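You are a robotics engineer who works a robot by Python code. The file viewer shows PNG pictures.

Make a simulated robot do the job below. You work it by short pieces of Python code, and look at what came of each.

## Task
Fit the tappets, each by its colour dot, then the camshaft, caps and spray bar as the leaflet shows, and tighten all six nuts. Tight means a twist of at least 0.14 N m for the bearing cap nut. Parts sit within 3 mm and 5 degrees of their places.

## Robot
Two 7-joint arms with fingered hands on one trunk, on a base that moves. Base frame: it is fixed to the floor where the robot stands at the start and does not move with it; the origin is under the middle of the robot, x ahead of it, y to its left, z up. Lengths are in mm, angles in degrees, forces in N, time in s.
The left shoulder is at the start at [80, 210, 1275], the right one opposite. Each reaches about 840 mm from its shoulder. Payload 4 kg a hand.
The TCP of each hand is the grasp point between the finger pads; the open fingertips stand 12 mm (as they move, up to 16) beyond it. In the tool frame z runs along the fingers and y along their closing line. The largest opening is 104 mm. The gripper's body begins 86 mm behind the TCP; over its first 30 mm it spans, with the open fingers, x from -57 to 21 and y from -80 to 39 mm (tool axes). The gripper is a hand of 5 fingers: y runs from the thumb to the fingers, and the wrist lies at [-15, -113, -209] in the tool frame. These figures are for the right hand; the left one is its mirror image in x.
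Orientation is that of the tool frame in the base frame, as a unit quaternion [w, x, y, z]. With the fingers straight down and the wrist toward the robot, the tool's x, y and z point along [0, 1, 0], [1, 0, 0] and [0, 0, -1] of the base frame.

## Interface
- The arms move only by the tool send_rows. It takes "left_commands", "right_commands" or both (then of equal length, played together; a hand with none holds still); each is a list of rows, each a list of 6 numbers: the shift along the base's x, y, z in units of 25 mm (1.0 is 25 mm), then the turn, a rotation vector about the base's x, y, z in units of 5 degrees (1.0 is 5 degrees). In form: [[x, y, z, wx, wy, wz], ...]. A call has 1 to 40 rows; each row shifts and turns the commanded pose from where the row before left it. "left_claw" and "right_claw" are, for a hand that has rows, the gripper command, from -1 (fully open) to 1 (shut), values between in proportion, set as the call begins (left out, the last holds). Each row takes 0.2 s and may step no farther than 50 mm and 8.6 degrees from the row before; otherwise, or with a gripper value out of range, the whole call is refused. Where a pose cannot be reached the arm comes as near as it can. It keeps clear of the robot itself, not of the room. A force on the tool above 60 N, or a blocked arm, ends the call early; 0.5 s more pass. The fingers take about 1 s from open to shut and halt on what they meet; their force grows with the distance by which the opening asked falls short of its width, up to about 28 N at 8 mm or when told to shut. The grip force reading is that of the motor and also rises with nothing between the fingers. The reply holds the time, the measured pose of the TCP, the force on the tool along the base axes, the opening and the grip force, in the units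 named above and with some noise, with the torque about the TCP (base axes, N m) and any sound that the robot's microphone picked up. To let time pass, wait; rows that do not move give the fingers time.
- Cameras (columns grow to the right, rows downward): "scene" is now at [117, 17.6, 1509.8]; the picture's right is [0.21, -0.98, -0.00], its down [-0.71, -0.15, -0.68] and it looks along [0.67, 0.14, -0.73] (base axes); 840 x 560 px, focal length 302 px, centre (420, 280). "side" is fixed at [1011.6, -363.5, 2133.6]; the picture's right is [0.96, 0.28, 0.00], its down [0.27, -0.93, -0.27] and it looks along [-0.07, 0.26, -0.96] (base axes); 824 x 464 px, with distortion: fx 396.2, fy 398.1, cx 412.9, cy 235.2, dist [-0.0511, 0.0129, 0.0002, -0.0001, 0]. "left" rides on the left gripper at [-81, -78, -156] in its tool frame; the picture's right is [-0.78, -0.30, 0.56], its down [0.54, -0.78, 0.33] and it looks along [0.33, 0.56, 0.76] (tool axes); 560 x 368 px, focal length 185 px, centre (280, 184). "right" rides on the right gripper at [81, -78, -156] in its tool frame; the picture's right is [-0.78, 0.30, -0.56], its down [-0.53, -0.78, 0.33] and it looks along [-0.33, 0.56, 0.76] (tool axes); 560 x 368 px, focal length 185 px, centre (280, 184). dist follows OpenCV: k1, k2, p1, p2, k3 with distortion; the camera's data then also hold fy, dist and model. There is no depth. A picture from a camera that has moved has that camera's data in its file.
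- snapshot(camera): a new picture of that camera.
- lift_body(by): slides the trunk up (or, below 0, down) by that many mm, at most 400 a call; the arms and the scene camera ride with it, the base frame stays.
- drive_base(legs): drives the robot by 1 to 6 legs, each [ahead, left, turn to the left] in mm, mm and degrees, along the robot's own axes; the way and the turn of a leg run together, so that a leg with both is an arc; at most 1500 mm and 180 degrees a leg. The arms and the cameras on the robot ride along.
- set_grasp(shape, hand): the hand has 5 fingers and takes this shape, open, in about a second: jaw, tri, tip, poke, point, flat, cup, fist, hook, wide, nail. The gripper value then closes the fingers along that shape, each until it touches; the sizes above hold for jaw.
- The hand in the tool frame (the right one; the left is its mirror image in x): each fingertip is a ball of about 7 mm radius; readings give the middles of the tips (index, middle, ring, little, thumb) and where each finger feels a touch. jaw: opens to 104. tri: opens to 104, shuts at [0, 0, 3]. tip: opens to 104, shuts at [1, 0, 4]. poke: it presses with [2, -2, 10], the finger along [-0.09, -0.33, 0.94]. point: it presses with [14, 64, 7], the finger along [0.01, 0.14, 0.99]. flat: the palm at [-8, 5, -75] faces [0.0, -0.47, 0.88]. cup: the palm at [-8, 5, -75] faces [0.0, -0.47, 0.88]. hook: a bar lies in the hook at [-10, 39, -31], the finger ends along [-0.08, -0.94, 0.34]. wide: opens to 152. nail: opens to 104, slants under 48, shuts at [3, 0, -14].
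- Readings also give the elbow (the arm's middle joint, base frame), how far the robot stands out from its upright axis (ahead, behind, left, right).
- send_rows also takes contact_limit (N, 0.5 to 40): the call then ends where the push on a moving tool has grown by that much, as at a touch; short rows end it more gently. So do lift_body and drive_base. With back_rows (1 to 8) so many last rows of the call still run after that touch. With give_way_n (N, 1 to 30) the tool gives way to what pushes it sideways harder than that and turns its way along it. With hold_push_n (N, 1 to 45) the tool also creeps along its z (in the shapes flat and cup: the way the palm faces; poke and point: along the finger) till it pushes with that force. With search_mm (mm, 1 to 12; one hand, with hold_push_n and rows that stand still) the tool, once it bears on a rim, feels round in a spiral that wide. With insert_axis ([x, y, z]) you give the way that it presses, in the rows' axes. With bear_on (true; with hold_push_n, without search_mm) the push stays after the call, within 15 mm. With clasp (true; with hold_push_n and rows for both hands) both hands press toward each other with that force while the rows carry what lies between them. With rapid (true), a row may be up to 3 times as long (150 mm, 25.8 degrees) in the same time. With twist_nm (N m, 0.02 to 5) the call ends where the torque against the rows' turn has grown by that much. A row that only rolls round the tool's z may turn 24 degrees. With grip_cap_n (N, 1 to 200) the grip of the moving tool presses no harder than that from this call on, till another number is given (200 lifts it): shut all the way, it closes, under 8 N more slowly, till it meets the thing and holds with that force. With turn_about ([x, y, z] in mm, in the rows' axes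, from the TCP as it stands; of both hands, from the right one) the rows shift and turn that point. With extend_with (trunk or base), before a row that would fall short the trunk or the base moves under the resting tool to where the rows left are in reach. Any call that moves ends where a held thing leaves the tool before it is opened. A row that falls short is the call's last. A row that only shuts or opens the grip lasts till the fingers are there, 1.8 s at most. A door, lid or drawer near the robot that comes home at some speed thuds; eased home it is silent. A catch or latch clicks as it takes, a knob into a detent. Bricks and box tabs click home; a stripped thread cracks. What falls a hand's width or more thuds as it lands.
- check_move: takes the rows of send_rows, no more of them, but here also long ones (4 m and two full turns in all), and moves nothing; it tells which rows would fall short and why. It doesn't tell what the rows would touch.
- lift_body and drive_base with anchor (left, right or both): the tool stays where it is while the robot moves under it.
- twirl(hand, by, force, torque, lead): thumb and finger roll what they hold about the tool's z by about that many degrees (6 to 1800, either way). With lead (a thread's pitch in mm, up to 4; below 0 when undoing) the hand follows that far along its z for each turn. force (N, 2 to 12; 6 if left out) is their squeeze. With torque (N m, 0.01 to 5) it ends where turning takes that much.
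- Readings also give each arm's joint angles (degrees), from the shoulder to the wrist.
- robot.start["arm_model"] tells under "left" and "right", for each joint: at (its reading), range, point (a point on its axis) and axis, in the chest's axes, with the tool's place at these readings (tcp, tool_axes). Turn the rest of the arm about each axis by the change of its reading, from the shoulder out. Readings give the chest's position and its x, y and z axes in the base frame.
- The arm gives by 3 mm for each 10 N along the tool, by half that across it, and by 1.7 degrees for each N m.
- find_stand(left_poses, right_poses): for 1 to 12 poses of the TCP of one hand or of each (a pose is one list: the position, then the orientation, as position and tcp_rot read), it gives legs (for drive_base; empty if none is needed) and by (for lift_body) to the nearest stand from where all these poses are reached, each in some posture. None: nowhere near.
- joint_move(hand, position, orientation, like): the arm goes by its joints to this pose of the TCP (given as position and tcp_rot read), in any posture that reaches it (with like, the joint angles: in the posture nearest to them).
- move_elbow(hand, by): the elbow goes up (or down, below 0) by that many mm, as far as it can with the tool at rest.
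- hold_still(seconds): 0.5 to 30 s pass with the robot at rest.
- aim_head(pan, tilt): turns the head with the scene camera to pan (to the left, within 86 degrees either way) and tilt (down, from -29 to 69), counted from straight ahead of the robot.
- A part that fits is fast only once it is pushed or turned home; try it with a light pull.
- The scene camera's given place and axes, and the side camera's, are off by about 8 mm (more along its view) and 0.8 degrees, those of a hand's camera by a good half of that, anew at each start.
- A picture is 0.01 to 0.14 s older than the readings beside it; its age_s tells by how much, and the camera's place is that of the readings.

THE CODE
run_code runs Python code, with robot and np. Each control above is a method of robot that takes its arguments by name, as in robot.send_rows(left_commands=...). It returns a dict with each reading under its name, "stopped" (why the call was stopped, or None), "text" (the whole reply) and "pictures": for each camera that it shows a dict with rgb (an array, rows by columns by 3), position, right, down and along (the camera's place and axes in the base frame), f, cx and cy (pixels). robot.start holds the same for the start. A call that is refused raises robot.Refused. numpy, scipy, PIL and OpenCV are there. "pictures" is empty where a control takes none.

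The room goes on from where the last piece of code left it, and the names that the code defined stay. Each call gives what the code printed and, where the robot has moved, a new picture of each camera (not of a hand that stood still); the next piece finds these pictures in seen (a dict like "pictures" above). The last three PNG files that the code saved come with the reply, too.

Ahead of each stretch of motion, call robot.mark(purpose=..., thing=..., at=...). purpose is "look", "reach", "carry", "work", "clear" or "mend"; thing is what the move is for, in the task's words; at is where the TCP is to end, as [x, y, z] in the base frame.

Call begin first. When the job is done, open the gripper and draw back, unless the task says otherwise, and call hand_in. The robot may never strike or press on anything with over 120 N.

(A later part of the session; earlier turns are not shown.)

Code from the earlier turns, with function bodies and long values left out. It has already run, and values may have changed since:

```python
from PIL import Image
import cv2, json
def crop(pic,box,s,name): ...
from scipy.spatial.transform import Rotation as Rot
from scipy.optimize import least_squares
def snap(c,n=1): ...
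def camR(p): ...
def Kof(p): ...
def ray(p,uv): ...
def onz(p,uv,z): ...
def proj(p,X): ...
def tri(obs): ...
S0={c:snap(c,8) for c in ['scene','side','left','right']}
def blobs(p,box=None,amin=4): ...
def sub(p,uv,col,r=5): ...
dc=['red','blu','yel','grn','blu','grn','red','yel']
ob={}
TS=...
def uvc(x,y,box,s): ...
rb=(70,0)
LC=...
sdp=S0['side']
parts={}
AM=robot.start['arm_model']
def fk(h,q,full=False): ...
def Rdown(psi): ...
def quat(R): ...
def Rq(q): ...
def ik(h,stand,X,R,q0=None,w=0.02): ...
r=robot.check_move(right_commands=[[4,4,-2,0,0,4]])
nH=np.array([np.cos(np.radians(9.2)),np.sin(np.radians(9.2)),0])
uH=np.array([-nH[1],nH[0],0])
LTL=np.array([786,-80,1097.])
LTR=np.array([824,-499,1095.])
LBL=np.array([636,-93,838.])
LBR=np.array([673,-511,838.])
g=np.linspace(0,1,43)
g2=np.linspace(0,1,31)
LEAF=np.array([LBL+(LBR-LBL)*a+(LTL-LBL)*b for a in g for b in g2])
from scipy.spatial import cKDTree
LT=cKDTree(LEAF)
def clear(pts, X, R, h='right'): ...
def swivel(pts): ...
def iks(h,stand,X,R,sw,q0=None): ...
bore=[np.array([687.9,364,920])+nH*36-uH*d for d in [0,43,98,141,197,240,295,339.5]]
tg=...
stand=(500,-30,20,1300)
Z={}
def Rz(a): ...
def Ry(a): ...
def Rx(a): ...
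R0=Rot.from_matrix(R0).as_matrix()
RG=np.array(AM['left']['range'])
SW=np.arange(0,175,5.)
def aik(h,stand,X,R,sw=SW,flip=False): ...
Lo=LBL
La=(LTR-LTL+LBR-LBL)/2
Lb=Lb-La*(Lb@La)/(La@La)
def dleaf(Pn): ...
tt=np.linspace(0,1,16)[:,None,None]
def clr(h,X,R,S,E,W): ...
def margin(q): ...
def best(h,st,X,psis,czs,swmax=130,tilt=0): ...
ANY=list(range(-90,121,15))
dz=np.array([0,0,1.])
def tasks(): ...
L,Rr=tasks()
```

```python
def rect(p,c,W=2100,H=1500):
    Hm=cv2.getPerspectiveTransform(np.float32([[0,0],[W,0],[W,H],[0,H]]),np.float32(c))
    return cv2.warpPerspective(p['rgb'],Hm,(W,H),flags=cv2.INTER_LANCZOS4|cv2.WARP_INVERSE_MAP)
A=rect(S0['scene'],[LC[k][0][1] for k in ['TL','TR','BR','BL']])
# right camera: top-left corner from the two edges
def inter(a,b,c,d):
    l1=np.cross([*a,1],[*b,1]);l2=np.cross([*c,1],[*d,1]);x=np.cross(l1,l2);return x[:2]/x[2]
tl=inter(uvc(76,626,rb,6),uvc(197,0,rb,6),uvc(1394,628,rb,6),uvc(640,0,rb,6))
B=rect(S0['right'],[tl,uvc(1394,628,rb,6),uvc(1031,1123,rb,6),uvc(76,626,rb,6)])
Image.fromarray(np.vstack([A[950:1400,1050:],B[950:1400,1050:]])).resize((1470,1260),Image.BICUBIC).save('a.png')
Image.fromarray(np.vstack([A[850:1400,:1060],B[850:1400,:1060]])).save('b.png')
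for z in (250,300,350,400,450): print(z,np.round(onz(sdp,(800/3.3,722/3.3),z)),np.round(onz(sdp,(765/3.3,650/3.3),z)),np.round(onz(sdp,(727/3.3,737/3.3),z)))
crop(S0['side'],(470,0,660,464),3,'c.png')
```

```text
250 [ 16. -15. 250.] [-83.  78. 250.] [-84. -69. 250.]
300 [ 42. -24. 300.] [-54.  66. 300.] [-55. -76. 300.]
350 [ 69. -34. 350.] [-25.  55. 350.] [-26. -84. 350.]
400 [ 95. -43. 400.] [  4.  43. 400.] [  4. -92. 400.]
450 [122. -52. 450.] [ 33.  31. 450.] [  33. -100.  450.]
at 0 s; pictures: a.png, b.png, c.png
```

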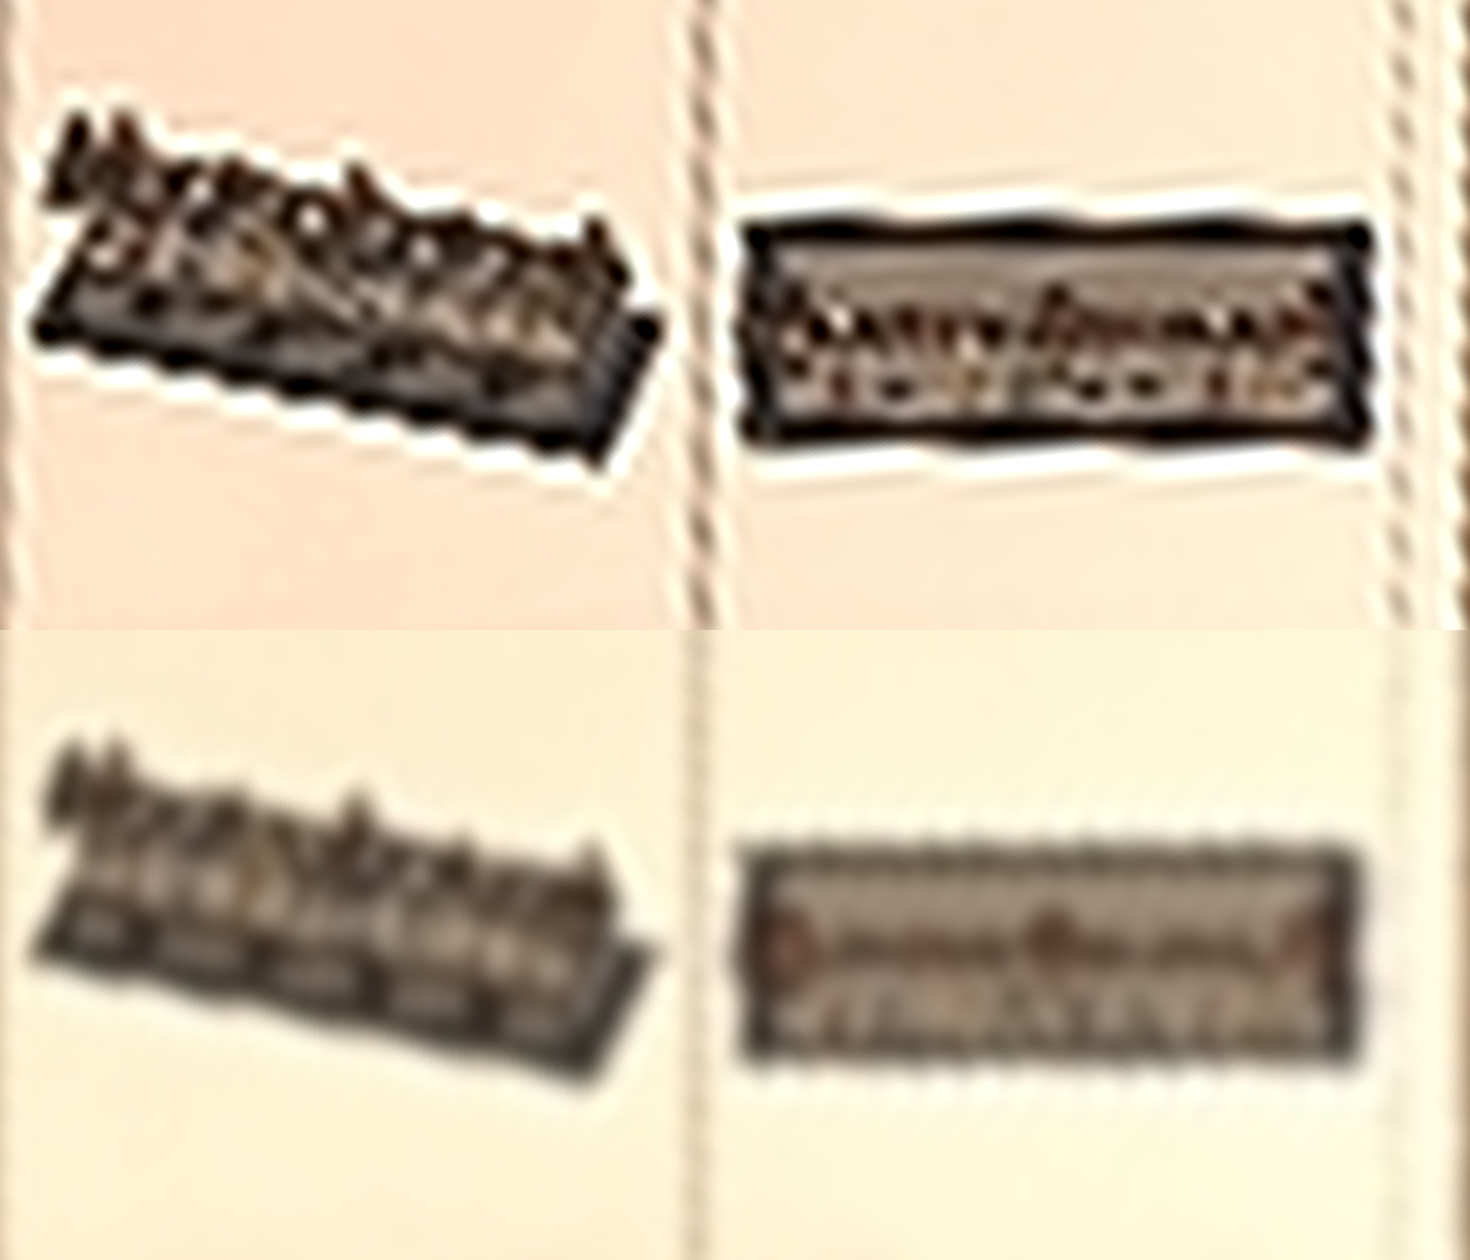

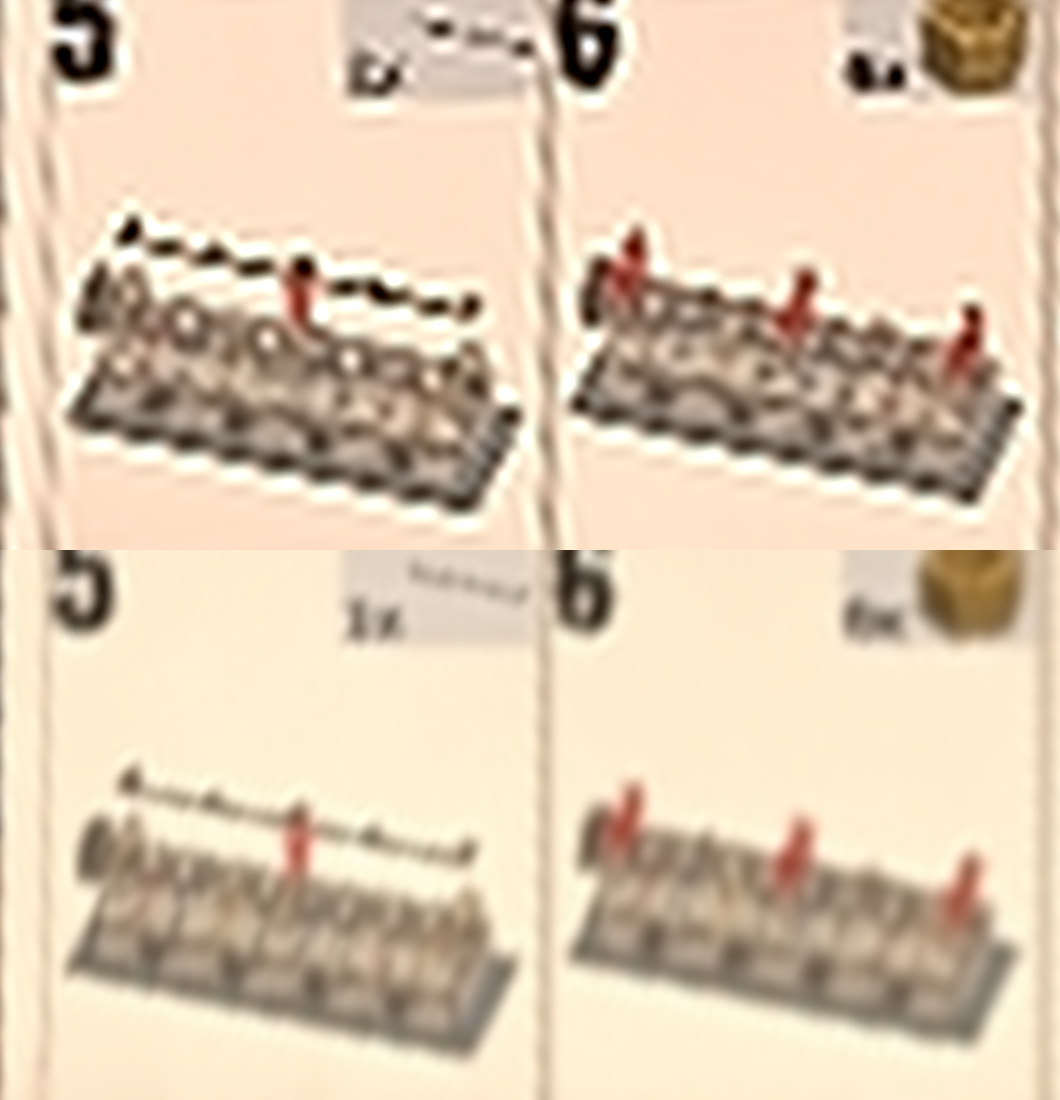

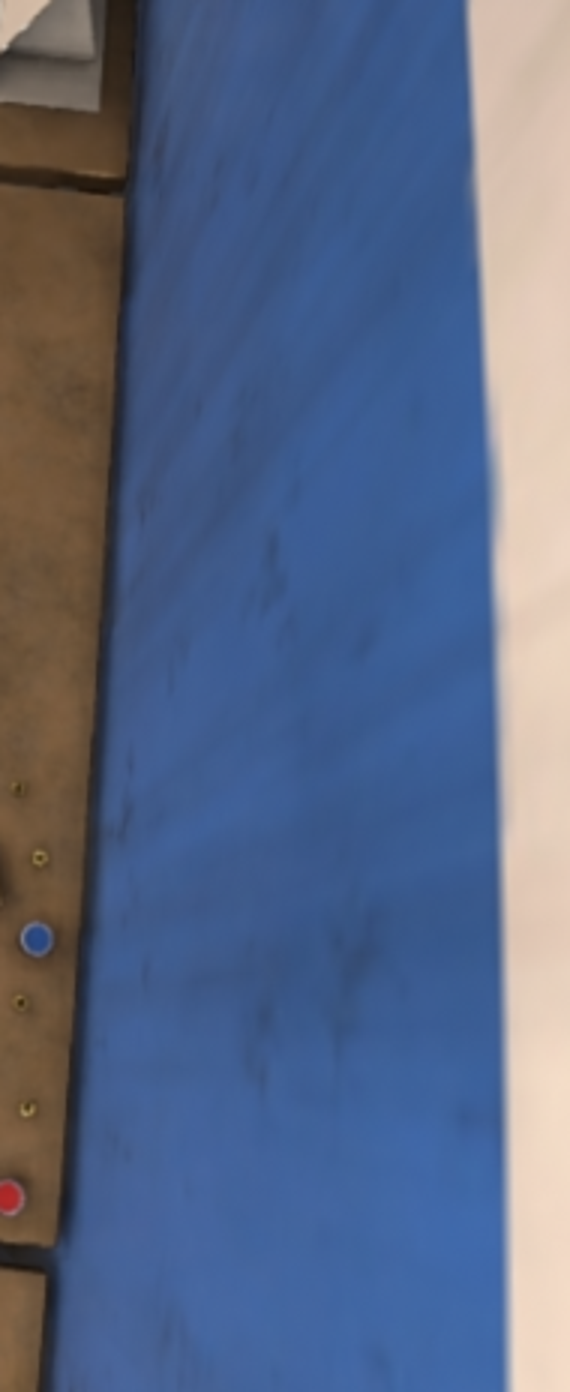

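```python
def colclear(st):
    c=np.array([[-50,85],[-50,-85],[-200,85],[-200,-85]])@Rz(st[2])[:2,:2].T+st[:2]
    return ((np.array([561,0])-c)@nH[:2]).min()
L,Rr=tasks()
for k in ['Y1','G2','N1','N2','N3']: Rr[k]=L[k]
Rr['C3']=((1125,-152,850),[115]); Rr['cap2']=(bore[7]-uH*28+45*dz,[9]); Rr['b7']=L['b7']; Rr['b3']=L['b3']
for k in Rr:
    if len(Rr[k][1])>8: Rr[k]=(Rr[k][0],[-60,-30,0,30,60])
import itertools
res=[]
for bx,by,hd in itertools.product([470,510,550],[-120,-60,0],[10,20,30]):
    st=(bx,by,hd); cc=colclear(st)
    if cc<45: continue
    o={k:best('right',st,X,ps,[1280,1370,1460],swmax=130)[0] for k,(X,ps) in Rr.items()}
    o.update({'L'+k:best('left',st,L[k][0],[-90,-75,-60],[1280,1370],swmax=130)[0] for k in ['R1','G1']})
    print(st,round(cc),{k:v for k,v in o.items() if v<55})
```

```text
(470, -120, 10) 158 {'C1': 48, 'C2': 9, 'b0': -999, 'cap0': -999, 'C3': -999, 'cap2': 20, 'LG1': 35}
(470, -120, 20) 142 {'C1': 49, 'C2': 7, 'N6': 49, 'b0': 31, 'cap0': -999, 'C3': -999, 'cap2': 20, 'LG1': 35}
(470, -120, 30) 126 {'C1': 51, 'C2': 7, 'N6': 31, 'cap0': -999, 'C3': 47, 'cap2': 20, 'LG1': 35}
(470, -60, 10) 148 {'R2': 4, 'C1': 38, 'C2': 7, 'N5': 53, 'N6': 30, 'cap0': -999, 'C3': -999, 'cap2': 20, 'LG1': 35}
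(470, -60, 20) 133 {'C1': 49, 'C2': 12, 'N6': 25, 'cap0': -999, 'C3': -999, 'cap2': 20, 'LG1': 35}
(470, -60, 30) 116 {'C1': 52, 'C2': 9, 'N6': 18, 'C3': 43, 'cap2': 20, 'LG1': 35}
(470, 0, 10) 139 {'R2': -999, 'C1': 34, 'C2': 7, 'N5': 11, 'N6': 7, 'C3': -999, 'cap2': 20, 'LG1': 35}
(470, 0, 20) 123 {'R2': 0, 'C1': 38, 'C2': 9, 'N6': 9, 'C3': -999, 'cap2': 20, 'b7': 53, 'LG1': 35}
(470, 0, 30) 106 {'R2': 43, 'C1': 40, 'C2': 11, 'N6': 10, 'C3': 17, 'cap2': 16, 'b7': 40, 'LG1': 17}
(510, -120, 10) 118 {'C1': 52, 'C2': 17, 'b0': -999, 'cap0': -999, 'C3': -999, 'cap2': 20, 'LG1': 35}
(510, -120, 20) 103 {'C1': 50, 'C2': 13, 'N6': 45, 'b0': 34, 'cap0': -999, 'cap2': 20, 'LG1': 35}
(510, -120, 30) 86 {'C1': 50, 'C2': 9, 'N6': 21, 'cap0': -999, 'cap2': 20, 'LG1': 35}
(510, -60, 10) 109 {'C1': 49, 'C2': 13, 'N6': 39, 'cap0': -999, 'C3': -999, 'cap2': 20, 'LG1': 35}
(510, -60, 20) 93 {'C1': 51, 'C2': 12, 'N6': 33, 'cap0': -999, 'cap2': 20, 'LG1': 35}
(510, -60, 30) 76 {'C1': 49, 'C2': 10, 'N6': 23, 'cap2': 20, 'b7': 49, 'LG1': 35}
(510, 0, 10) 99 {'C1': 37, 'C2': 8, 'N6': 11, 'C3': -999, 'cap2': 20, 'LG1': 35}
(510, 0, 20) 84 {'C1': 53, 'C2': 10, 'N6': 12, 'cap2': 20, 'b7': 47, 'LG1': 35}
(510, 0, 30) 67 {'C2': 12, 'N6': 12, 'cap2': 15, 'b7': 27, 'LG1': 35}
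(550, -120, 10) 79 {'C1': 49, 'C2': 17, 'b0': -999, 'cap0': -999, 'cap2': 20, 'LG1': 35}
(550, -120, 20) 63 {'C1': 47, 'C2': 15, 'N6': 51, 'b0': 27, 'cap0': -999, 'cap2': 20, 'LG1': 35}
(550, -120, 30) 47 {'B2': 54, 'C1': 30, 'C2': 1, 'N6': 20, 'cap0': -999, 'cap2': 20, 'b7': 48, 'LG1': 35}
(550, -60, 10) 69 {'C1': 48, 'C2': 7, 'N6': 45, 'cap0': -999, 'cap2': 20, 'LG1': 35}
(550, -60, 20) 54 {'C1': 49, 'C2': 11, 'N6': 35, 'cap0': -999, 'cap2': 20, 'b7': 49, 'LG1': 35}
(550, 0, 10) 60 {'C1': 50, 'C2': 10, 'N6': 18, 'cap2': 20, 'b7': 54, 'LG1': 35}
at 0 s; pictures: none, as the robot has not moved
```

```python
def brief(r,h=None):
    for hh in ([h] if h else ['left','right']):
        R=Rq(r[hh+'_tcp_rot']); psi=np.degrees(np.arctan2(R[1,1],R[0,1])); 
        print(hh,r[hh+'_position'],'psi %.1f'%psi,'z',np.round(R[:,2],3).tolist(),'F',r[hh+'_force'],'w',r[hh+'_grip_width'],'gf',r[hh+'_gripper_force'],'q',np.round(r[hh+'_joint angles']).astype(int).tolist(),'elbow',np.round(r[hh+'_elbow']).astype(int).tolist())
    print('t',r['t'],'stopped',r['stopped'],'base',r['robot x, y, heading'],'cz',r['chest position'][2])
robot.mark(purpose='reach',thing='blue tappet',at=[1127,-309,1193])
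r=robot.set_grasp(shape='tri',hand='right'); print(r['text'])
H0={c:snap(c,3) for c in ['side','right']}
r=robot.drive_base(legs=[[513,-100.6,20]]); print(r['text'])
crop(H0['side'],(20,250,220,400),6,'a.png')
crop(H0['right'],(220,110,400,310),5,'b.png')
```

```text
t: 0.9
left_position: [535.6, 286.5, 1205.4]
left_tcp_rot: [-0.001, 0.707, 0.707, 0.0]
left_force: [0.9, -0.1, -0.5]
left_wrist_torque: [-0.01, -0.03, -0.01]
left_grip_width: 103.8
left_gripper_force: 0.0
left_shape: jaw
left_fingertips: [[-6.7, 57.4, 2.9], [10.9, 59.5, 4.2], [27.9, 60.7, 0.1], [42.4, 57.1, -18.6], [-0.8, -59.2, 2.1]]
left_joint angles: [33.7, 68.3, -23.9, 93.9, 36.0, -115.2, 11.7]
left_elbow: [304.1, 366.5, 1146.5]
right_position: [467.6, -488.1, 1193.9]
right_tcp_rot: [0.0, 0.707, 0.707, -0.001]
right_force: [-0.1, -0.5, -0.7]
right_wrist_torque: [-0.01, 0.04, 0.01]
right_grip_width: 102.0
right_gripper_force: 0.2
right_shape: tri
right_fingertips: [[8.6, 57.4, 2.6], [-8.3, 59.2, 4.2], [-25.0, -7.7, -51.9], [-35.9, -9.2, -55.7], [-0.4, -59.4, 2.3]]
right_joint angles: [79.1, 80.3, -49.1, 83.6, 75.5, -91.7, -4.2]
right_elbow: [121.1, -501.6, 1214.6]
trunk travel left (down, up): [-650.0, 190.0]
robot x, y, heading: [-2.6, -0.3, -0.2]
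stands out: [612.0, 270.0, 435.0, 560.0]
chest position: [1.0, -0.4, 1276.2]
chest axes: [[1.0, 0.0, -0.0012], [0.0, 1.0, 0.0003], [0.0012, -0.0003, 1.0]]
head pan, tilt: [11.9, 46.7]
t: 4.5
left_position: [908.8, 447.9, 1208.2]
left_tcp_rot: [0.0, 0.568, 0.823, 0.0]
left_force: [0.0, -0.6, -0.6]
left_wrist_torque: [-0.01, -0.01, 0.05]
left_grip_width: 103.8
left_gripper_force: 0.1
left_shape: jaw
left_fingertips: [[-6.7, 57.4, 2.9], [10.9, 59.5, 4.2], [27.9, 60.7, 0.1], [42.4, 57.1, -18.6], [-0.8, -59.2, 2.1]]
left_joint angles: [33.7, 68.3, -23.9, 94.0, 36.0, -115.3, 11.8]
left_elbow: [663.9, 441.9, 1145.7]
right_position: [1119.8, -300.4, 1193.9]
right_tcp_rot: [-0.001, 0.568, 0.823, 0.0]
right_force: [-0.2, 0.2, 0.3]
right_wrist_torque: [-0.03, 0.0, 0.02]
right_grip_width: 102.0
right_gripper_force: 0.1
right_shape: tri
right_fingertips: [[8.6, 57.4, 2.6], [-8.3, 59.2, 4.2], [-24.6, -6.9, -54.6], [-36.2, -10.0, -61.2], [-0.6, -59.9, 2.0]]
right_joint angles: [79.2, 80.3, -49.1, 83.7, 75.5, -91.7, -4.3]
right_elbow: [801.7, -436.1, 1210.7]
trunk travel left (down, up): [-650.0, 190.0]
robot x, y, heading: [508.6, -11.5, 20.8]
stands out: [611.0, 270.0, 435.0, 559.0]
chest position: [511.4, -10.1, 1276.8]
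chest axes: [[0.9347, 0.3555, -0.0003], [-0.3555, 0.9347, 0.0002], [0.0003, -0.0001, 1.0]]
head pan, tilt: [12.0, 46.7]
at 4 s; pictures: scene, right, left, side, a.png, b.png
```

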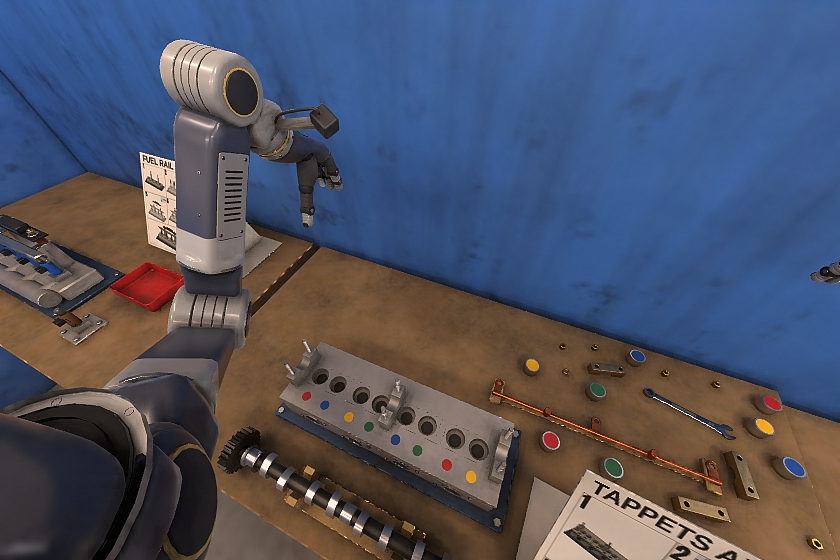

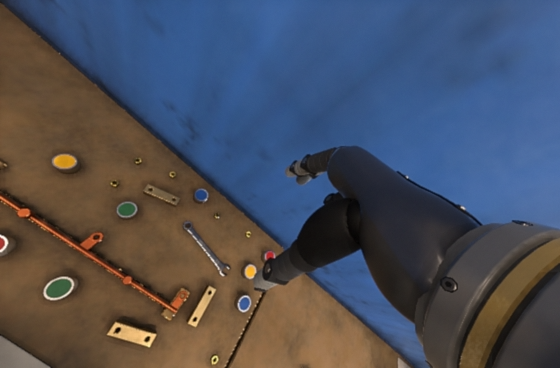

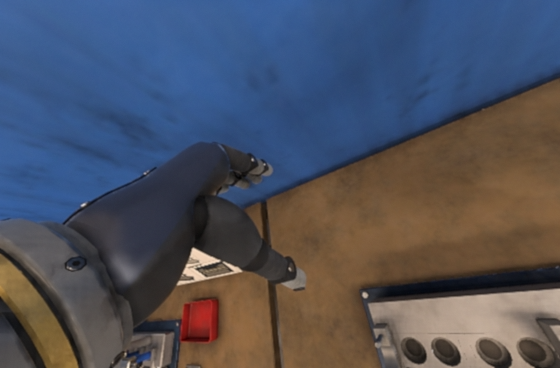

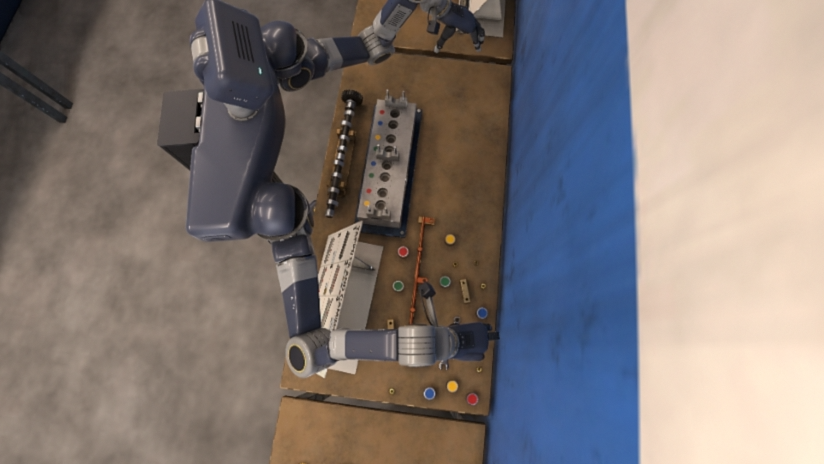

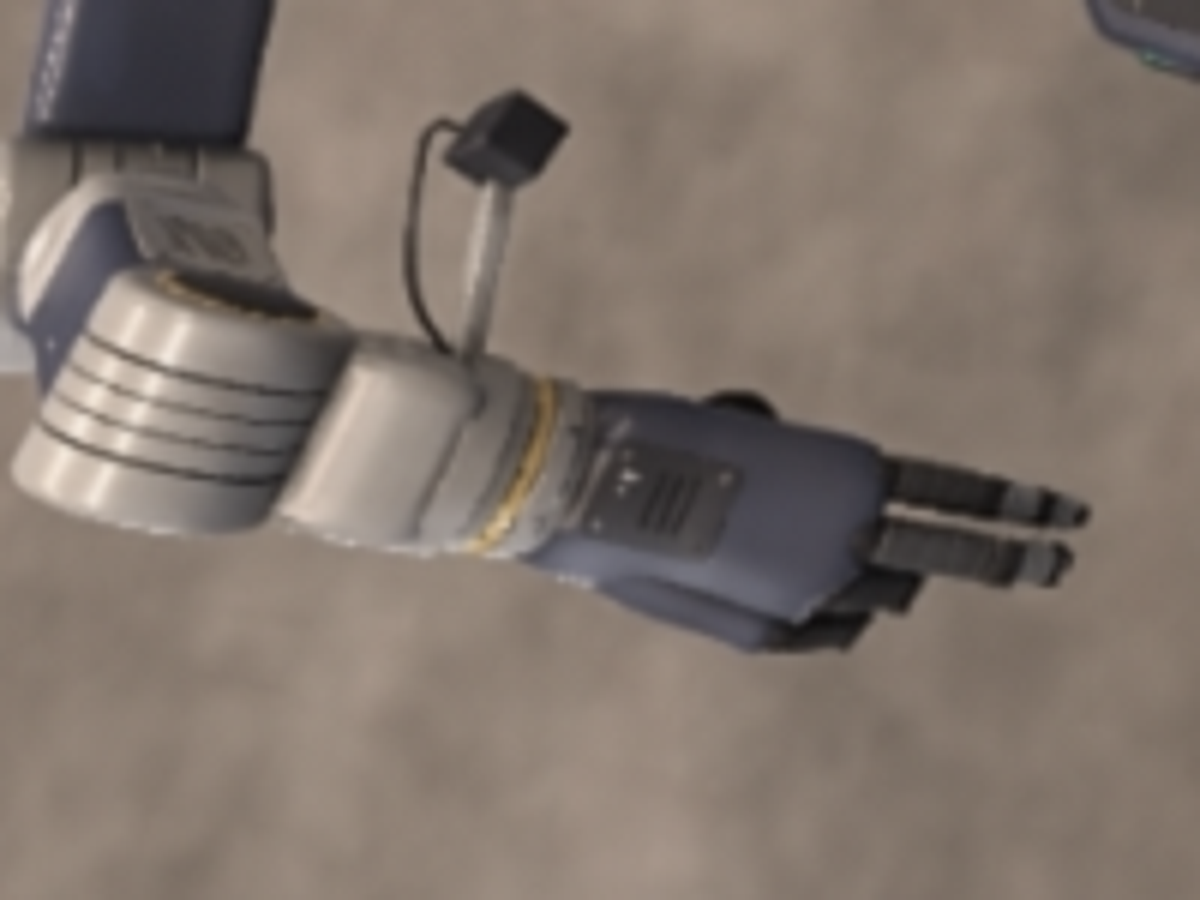

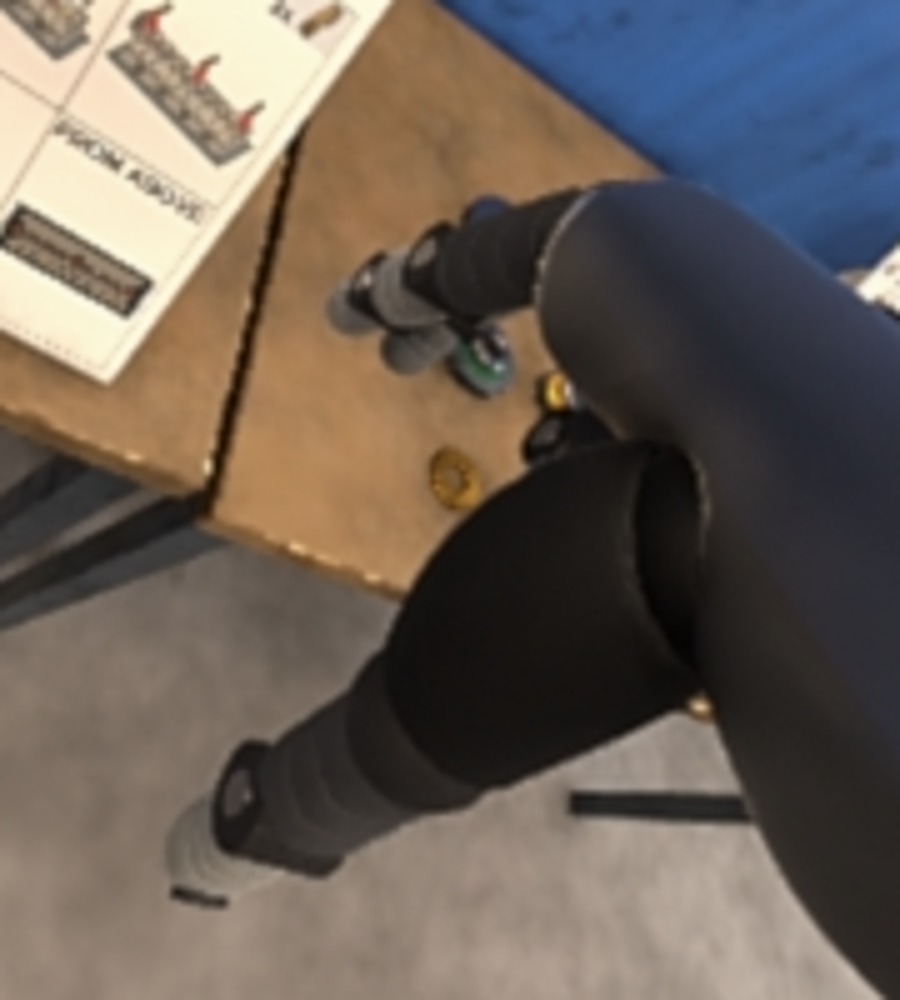

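```python
def snap(c,n=4):
    ims=[];ps=[];Rs=[];tp=[];tr=[]
    for i in range(n):
        r=robot.snapshot(camera=c); p=r['pictures'][c]; ims.append(p['rgb'].astype(np.float32)); ps.append(p['position']); Rs.append([p['right'],p['down'],p['along']])
    p=dict(p); p['rgb']=np.clip(np.mean(ims,0)+.5,0,255).astype(np.uint8); p['position']=np.mean(ps,0); p['right'],p['down'],p['along']=np.mean(Rs,0); p['cam']=c; p['sd']=np.std(ps,0)
    p['reply']={k:v for k,v in r.items() if k!='pictures'}
    return p
for c in S0: S0[c]['cam']=c
S1={c:snap(c,6) for c in ['scene','side','left','right']}
print({c:(S1[c]['position'],S1[c]['sd']) for c in S1}); print(S1['right']['reply'].keys())
CAL={c:np.zeros(6) for c in S0}
def cal(p,d=None,e=None):
    d=CAL[p['cam']] if d is None else d
    if e is None: e=p.get('eps',np.zeros(6))
    d=d+e
    R=camR(p); q=dict(p); q['position']=np.array(p['position'])+R.T@d[:3]
    q['right'],q['down'],q['along']=Rot.from_rotvec(np.radians(d[3:])).as_matrix().T@R; return q
def ortho(p,c,half,res=0.25,hv=None):
    # picture of the plane z=c[2]; columns run to the right along the head, rows toward the robot
    hv=hv or half
    a=np.arange(-half,half+1e-6,res); b=np.arange(-hv,hv+1e-6,res); A,B=np.meshgrid(a,b)
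    X=np.array(c,float)-A[...,None]*uH-B[...,None]*nH
    uv=proj(p,X.reshape(-1,3)).reshape(*A.shape,2).astype(np.float32)
    return cv2.remap(p['rgb'],uv[...,0],uv[...,1],cv2.INTER_CUBIC),X
def disc(p,X0,col,rad):
    q=cal(p); X0=np.array(X0,float)
    for it in range(3):
        im,X=ortho(q,X0,rad*1.9+(6 if it==0 else 0),0.5); w=im.astype(float); R,G,B=w[...,0],w[...,1],w[...,2]
        s={'red':R-2*G+B,'yel':(R+G)/2-B,'grn':G-R,'blu':B-R}[col]
        d=np.linalg.norm(X-X0,axis=-1); t=np.percentile(s[d<rad+(8 if it==0 else 0)],90); b=np.median(s[(d>rad*1.4)&(d<rad*1.9)])
        W=np.clip((s-b)/(t-b)-0.35,0,0.3); n,l,st,_=cv2.connectedComponentsWithStats((W>0).astype(np.uint8))
        ids=[i for i in range(1,n)]; k=max(ids,key=lambda i:((l==i)&(d<rad+6)).sum()); W=W*(l==k)
        X0=(X*W[...,None]).sum((0,1))/W.sum()
    return proj(q,X0)[0],np.sqrt(W.sum()/0.3*0.25/np.pi),X0
LM={'dot%d'%i:tri(ob['dot%d'%i])[0] for i in range(8)}; LM.update({k:parts[k].copy() for k in TS})
COL={**{'dot%d'%i:dc[i] for i in range(8)},**{k:TS[k][1] for k in TS}}
OBS=[]
def see(p,names,sig=0.2,verbose=True):
    for k in names:
        uv,rr,X=disc(p,LM[k],COL[k],6.5 if k.startswith('dot') else 12)
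        OBS.append((p,k,uv,sig))
        if verbose: print(p['cam'],k,np.round(uv,1),round(rr,1),np.round(X-LM[k],1))
D8=['dot%d'%i for i in range(8)]
see(S0['scene'],D8+['R1','Y1'],verbose=False); see(S0['left'],D8+['R1','Y1','G1','G2'],verbose=False); see(S0['side'],[d for d in D8 if d!='dot3']+list(TS),verbose=False)
see(S1['scene'],D8+list(TS)); see(S1['right'],['Y1','Y2','G1','G2','B1','B2'])
def BA(verbose=True):
    cams=list(CAL); names=sorted({o[1] for o in OBS}); views=[]
    for o in OBS:
        if not any(o[0] is v for v in views): views.append(o[0])
    vi=[[i for i,o in enumerate(OBS) if o[0] is v] for v in views]
    x0=np.r_[np.concatenate([CAL[c] for c in cams]),np.concatenate([v.get('eps',np.zeros(6)) for v in views]),np.concatenate([LM[k] for k in names])]
    nv=len(views); U=np.array([o[2] for o in OBS]); SG=np.array([o[3] for o in OBS]); li=np.array([names.index(o[1]) for o in OBS])
    def f(x):
        C=x[:24].reshape(4,6); E=x[24:24+6*nv].reshape(nv,6); Xs=x[24+6*nv:].reshape(-1,3); out=np.zeros((len(OBS),2))
        for j,v in enumerate(views): out[vi[j]]=proj(cal(v,C[cams.index(v['cam'])],E[j]),Xs[li[vi[j]]])
        pr=[C[i]/(np.array([6,6,9,.6,.6,.6])*(1 if c in('scene','side') else .55)) for i,c in enumerate(cams)]
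        pe=[E[j]/(np.array([.4,.4,.4,.05,.05,.05])*(1e-2 if v['cam']=='side' else 1)) for j,v in enumerate(views)]
        ex=[]
        for grp in PLANES:
            z=np.array([Xs[names.index(k),2] for k in grp if k in names])
            if len(z): ex.append((z-z.mean())/0.1)
        for fn in EXTRA: ex.append(fn(dict(zip(cams,C)),dict(zip(names,Xs))))
        return np.concatenate([((out-U)/SG[:,None]).ravel(),*pr,*pe,*ex])
    s=least_squares(f,x0,loss='soft_l1',f_scale=2.,max_nfev=25); x=s.x
    for i,c in enumerate(cams): CAL[c]=x[6*i:6*i+6].copy()
    for j,v in enumerate(views): v['eps']=x[24+6*j:30+6*j].copy()
    for i,k in enumerate(names): LM[k]=x[24+6*nv+3*i:27+6*nv+3*i].copy()
    res=s.fun[:2*len(OBS)].reshape(-1,2)*SG[:,None]; sd=np.sqrt(np.diag(np.linalg.inv(s.jac.T@s.jac)))
    if verbose:
        for i,c in enumerate(cams): print(c,np.round(CAL[c],2),'+-',np.round(sd[6*i:6*i+6],2))
        for j,v in enumerate(views): print(' view',v['cam'],'rms %.2f'%np.sqrt((res[vi[j]]**2).mean()),np.round(v['eps'],2),[(OBS[i][1],np.round(res[i],1).tolist()) for i in vi[j] if np.abs(res[i]).max()>2.5*SG[i]])
        for i,k in enumerate(names): print(k,np.round(LM[k],1),np.round(sd[24+6*nv+3*i:27+6*nv+3*i],1))
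PLANES=[D8,list(TS)]; EXTRA=[]
BA()
crop(S1['scene'],(480,330,840,560),4,'a.png'); crop(S1['scene'],(210,330,530,560),4.5,'b.png'); crop(S1['right'],(0,130,300,368),4.5,'c.png')
```

```text
{'scene': (array([ 613. ,   48.3, 1510. ]), array([0.00000000e+00, 7.10542736e-15, 0.00000000e+00])), 'side': (array([1011.6, -363.5, 2133.6]), array([0., 0., 0.])), 'left': (array([ 866.3,  343.6, 1363.8]), array([1.13686838e-13, 5.68434189e-14, 0.00000000e+00])), 'right': (array([1018.8, -253.2, 1348.2]), array([1.13686838e-13, 2.84217094e-14, 0.00000000e+00]))}
dict_keys(['stopped', 'text', 'taken'])
scene dot0 [306.  395.7] 8.0 [ 6.5  3.4 -0. ]
scene dot1 [324.3 404.6] 8.1 [ 6.5  3.5 -0. ]
scene dot2 [348.5 416.5] 8.2 [ 6.4  3.8 -0. ]
scene dot3 [368.3 426.2] 8.1 [5.7 2.2 0. ]
scene dot4 [395.  439.4] 8.1 [5.9 4.9 0. ]
scene dot5 [416.9 450. ] 8.2 [ 6.   5.3 -0. ]
scene dot6 [446.4 464.4] 8.3 [5.7 5.9 0. ]
scene dot7 [470.7 476.4] 8.3 [ 5.8  6.2 -0. ]
scene R1 [550.6 439.9] 14.0 [ 6.7 12.7 -0. ]
scene R2 [771.9 402.5] 14.4 [ 5.1 15.1  0. ]
scene Y1 [532.2 364.5] 13.1 [ 6.6 11.4 -0. ]
scene Y2 [764.3 425.8] 13.3 [ 4.8 15.3 -0. ]
scene G1 [613.  467.1] 14.4 [ 5.5 14.2  0. ]
scene G2 [597.3 389.2] 14.6 [ 5.6 13.1  0. ]
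scene B1 [637.6 355.5] 14.8 [ 5.  12.9  0. ]
scene B2 [793.8 466.6] 15.0 [ 4.1 16.3  0. ]
right Y1 [ 64.3 160.9] 13.2 [ 6.3 -3.1 -0. ]
right Y2 [250.1 271.3] 12.2 [ 3.9  6.2 -0. ]
right G1 [ 58.7 287.7] 13.1 [ 8.   1.3 -0. ]
right G2 [126.5 209. ] 13.7 [ 5.4  0.7 -0. ]
right B1 [200.9 194.5] 14.5 [2.  2.5 0. ]
right B2 [244.1 303.1] 13.3 [ 4.8  6.9 -0. ]
scene [ 1.45 -3.37 -9.89 -0.63 -0.09  0.1 ] +- [2.39 2.54 3.3  0.11 0.11 0.12]
side [-1.17  0.03 -1.25  0.13  0.13 -0.02] +- [5.03 4.25 4.42 0.19 0.23 0.15]
left [ 0.53 -0.6  -2.2  -0.32  0.16  0.  ] +- [2.4  2.2  3.31 0.15 0.16 0.13]
right [ 2.530e+00 -1.000e-01 -1.018e+01 -1.000e-02 -8.000e-02  1.600e-01] +- [2.84 2.65 3.82 0.23 0.23 0.16]
 view scene rms 0.06 [-0.01 -0.09  0.05  0.02 -0.   -0.  ] []
 view left rms 0.07 [ 0.01 -0.01 -0.01 -0.01  0.    0.  ] []
 view side rms 0.08 [-0. -0. -0.  0.  0. -0.] []
 view scene rms 0.05 [ 0.02  0.08 -0.06 -0.02  0.    0.  ] []
 view right rms 0.06 [ 0.03 -0.   -0.04 -0.   -0.    0.  ] []
B1 [1195.3 -201.1  858.2] [3.7 3.  3.9]
B2 [1098.4 -479.9  858.1] [3.8 3.7 3.9]
G1 [ 913.  -193.1  858.1] [3.2 2.8 3.9]
G2 [1055.5 -136.6  858.1] [3.3 2.8 3.9]
R1 [896.1 -79.8 858.2] [3.  2.6 3.9]
R2 [1227.4 -459.5  858.2] [4.1 3.7 3.9]
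Y1 [1035.4    4.7  858.2] [3.1 2.6 3.9]
Y2 [1159.3 -440.7  858.2] [3.9 3.6 3.9]
dot0 [686.9 367.7 916.5] [2.4 2.1 3.6]
dot1 [693.8 324.4 916.5] [2.4 2.1 3.6]
dot2 [702.6 269.2 916.5] [2.5 2.1 3.6]
dot3 [709.5 225.9 916.5] [2.5 2.1 3.6]
dot4 [718.3 170.5 916.5] [2.5 2.2 3.6]
dot5 [725.3 127.2 916.5] [2.6 2.2 3.6]
dot6 [734.2  72.  916.5] [2.7 2.3 3.6]
dot7 [741.   28.7 916.5] [2.7 2.3 3.6]
at 4 s; pictures: a.png, b.png, c.png
```

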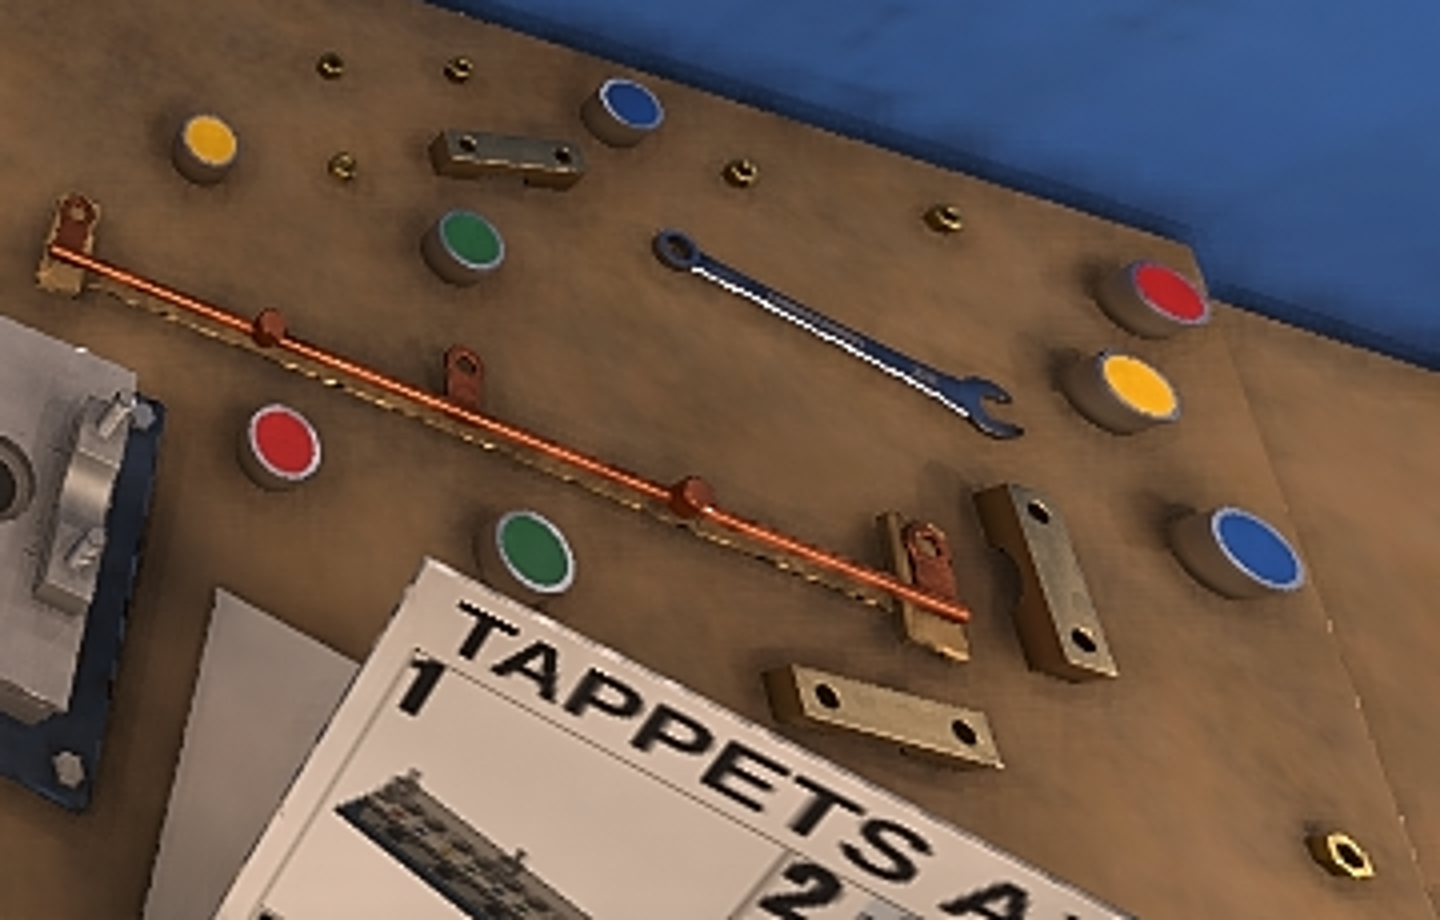

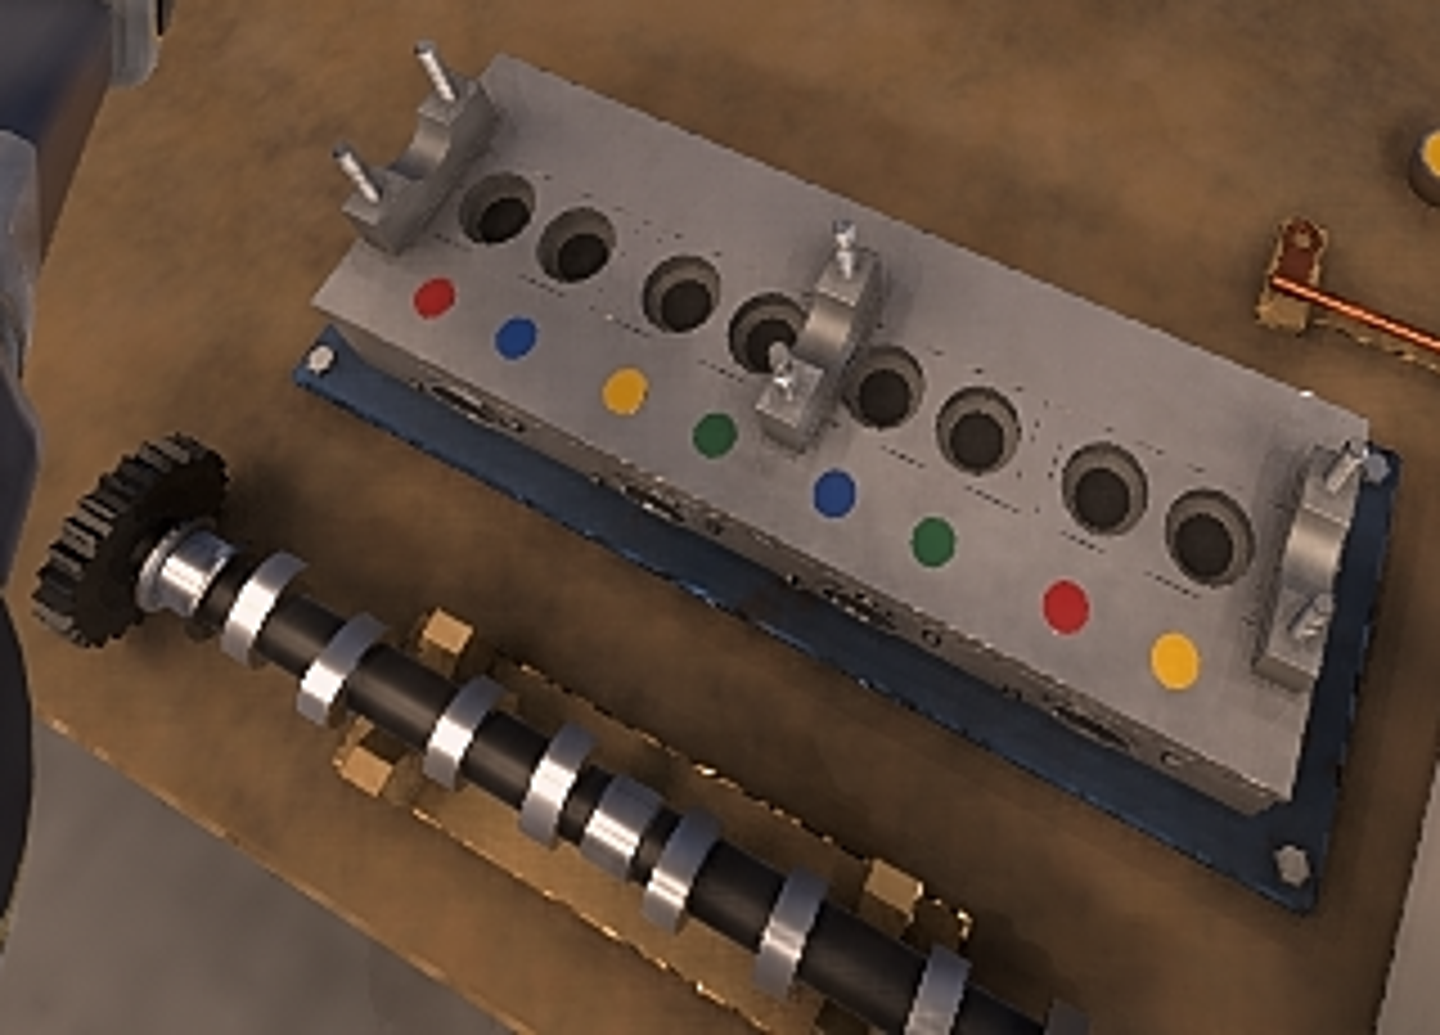

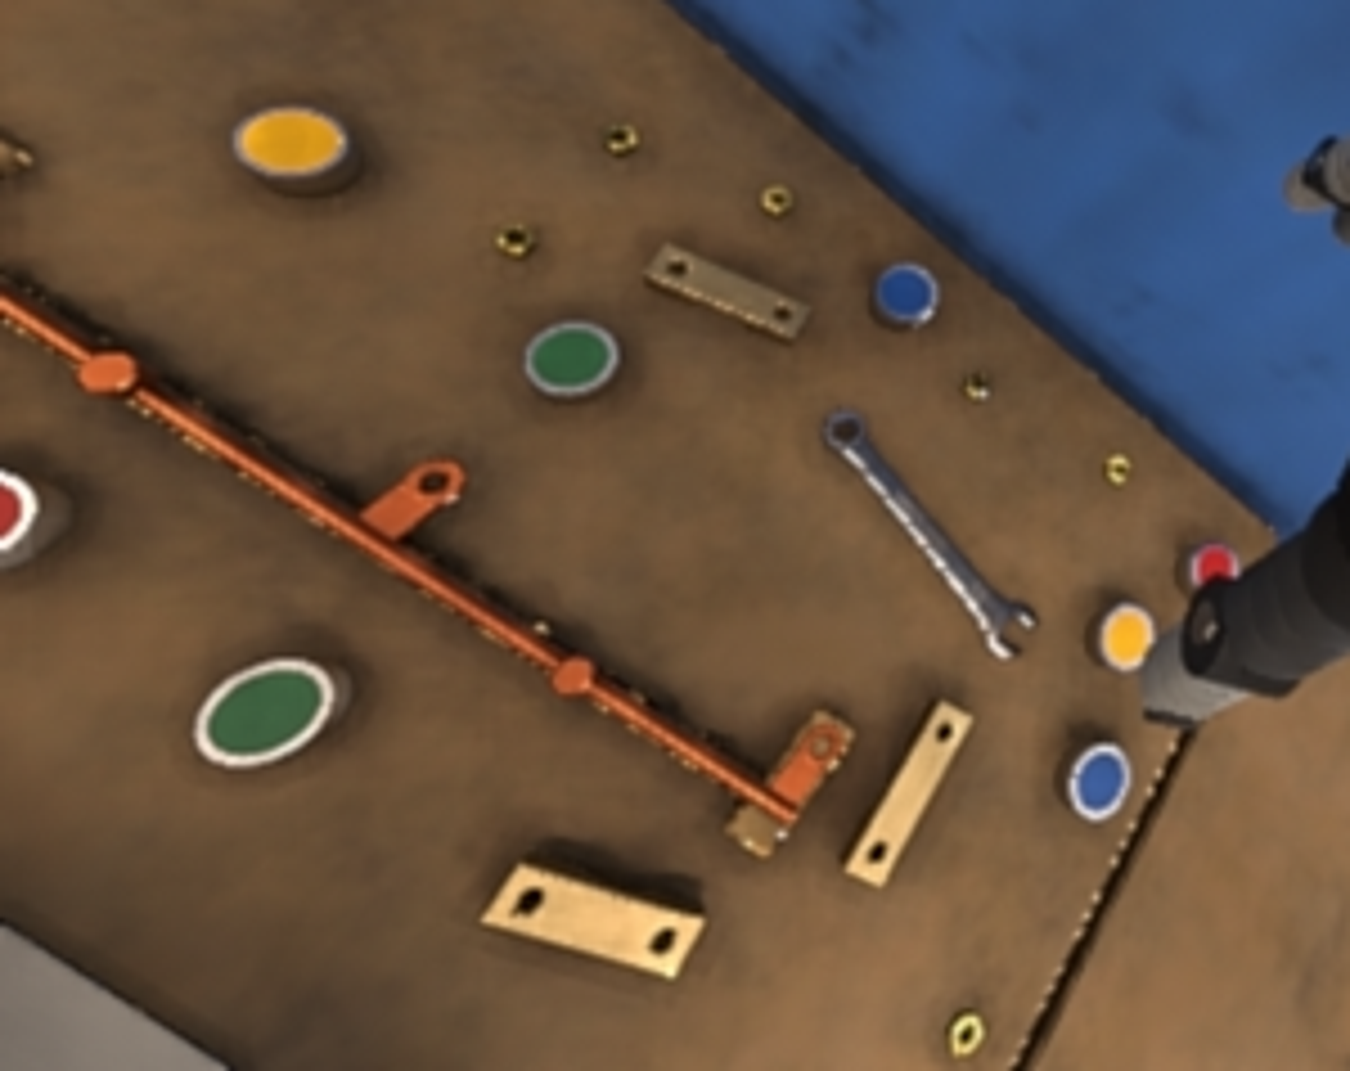

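```python
d=LM['dot0']-LM['dot7']; uH=d/np.linalg.norm(d); uH[2]=0; nH=np.array([uH[1],-uH[0],0]); HY=np.degrees(np.arctan2(nH[1],nH[0])); print(HY)
def H0c(): return np.mean([LM[k] for k in D8],0)
print([round((LM[k]-H0c())@uH,1) for k in D8],[round((LM[k]-H0c())@nH,1) for k in D8])
def grid(im,half,hv,res,step=10):
    im=im.copy()
    for a in np.arange(-(half//step)*step,half+1,step):
        x=int(round((a+half)/res)); cv2.line(im,(x,0),(x,8 if a%50 else 16),(255,255,0),1)
        if a%50==0 or half<=60: cv2.putText(im,str(int(a)),(x-8,30),0,0.4,(255,255,0),1)
    for b in np.arange(-(hv//step)*step,hv+1,step):
        y=int(round((b+hv)/res)); cv2.line(im,(0,y),(8 if b%50 else 16,y),(255,255,0),1)
        if b%50==0 or hv<=60: cv2.putText(im,str(int(-b)),(18,y+4),0,0.4,(255,255,0),1)
    return im
c=H0c()+nH*36
ims=[grid(ortho(cal(p),c,230,0.3,70)[0],230,70,0.3) for p in [S1['scene'],S0['left'],S1['left']]]
Image.fromarray(np.vstack(ims)).save('a.png')
ims=[]
for k in ['G2','G1','B2','Y1']:
    ims.append(np.hstack([grid(ortho(cal(p),LM[k],40,0.2)[0],40,40,0.2) for p in [S1['scene'],S1['right'],S0['side']]]))
Image.fromarray(np.vstack(ims)).save('b.png')
# wall distance: photo-consistency between the two scene views
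best_=[]
ys=np.arange(-500,300,4.);zs=np.arange(950,1400,4.)
for dd in np.arange(1180,1300,5.):
    X=nH*dd+uH*(ys[None,:,None]-180)+dz*zs[:,None,None]
    a=[]
    for p in (S0['scene'],S1['scene']):
        uv=proj(cal(p),X.reshape(-1,3)).reshape(len(zs),len(ys),2).astype(np.float32); g=cv2.remap(p['rgb'][...,2].astype(np.float32),uv[...,0],uv[...,1],cv2.INTER_LINEAR)
        a.append(np.clip(cv2.GaussianBlur(g,(0,0),1.5)-cv2.GaussianBlur(g,(0,0),8),-8,8)[10:-10,40:])
    best_.append((dd,round(np.corrcoef(a[0].ravel(),a[1].ravel())[0,1],2)))
print([(int(a),float(b)) for a,b in best_]); print({k:round(LM[k]@nH) for k in TS},{k:round(parts[k]@nH) for k in parts if k[0]=='N'})
```

```text
9.074930766216916
[np.float64(171.6), np.float64(127.8), np.float64(71.9), np.float64(28.1), np.float64(-28.0), np.float64(-71.9), np.float64(-127.8), np.float64(-171.7)] [np.float64(-0.0), np.float64(0.0), np.float64(-0.0), np.float64(-0.0), np.float64(-0.1), np.float64(0.1), np.float64(0.1), np.float64(-0.0)]
[(1180, 0.58), (1185, 0.6), (1190, 0.62), (1195, 0.63), (1200, 0.64), (1205, 0.64), (1210, 0.65), (1215, 0.64), (1220, 0.64), (1225, 0.64), (1230, 0.63), (1235, 0.62), (1240, 0.61), (1245, 0.6), (1250, 0.58), (1255, 0.57), (1260, 0.55), (1265, 0.54), (1270, 0.52), (1275, 0.51), (1280, 0.49), (1285, 0.47), (1290, 0.45), (1295, 0.44)]
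{'R1': 872, 'R2': 1140, 'Y1': 1023, 'Y2': 1075, 'G1': 871, 'G2': 1021, 'B1': 1149, 'B2': 1009} {'N1': 1047, 'N2': 1114, 'N3': 1145, 'N4': 1137, 'N5': 1153, 'N6': 892}
at 4 s; pictures: a.png, b.png
```

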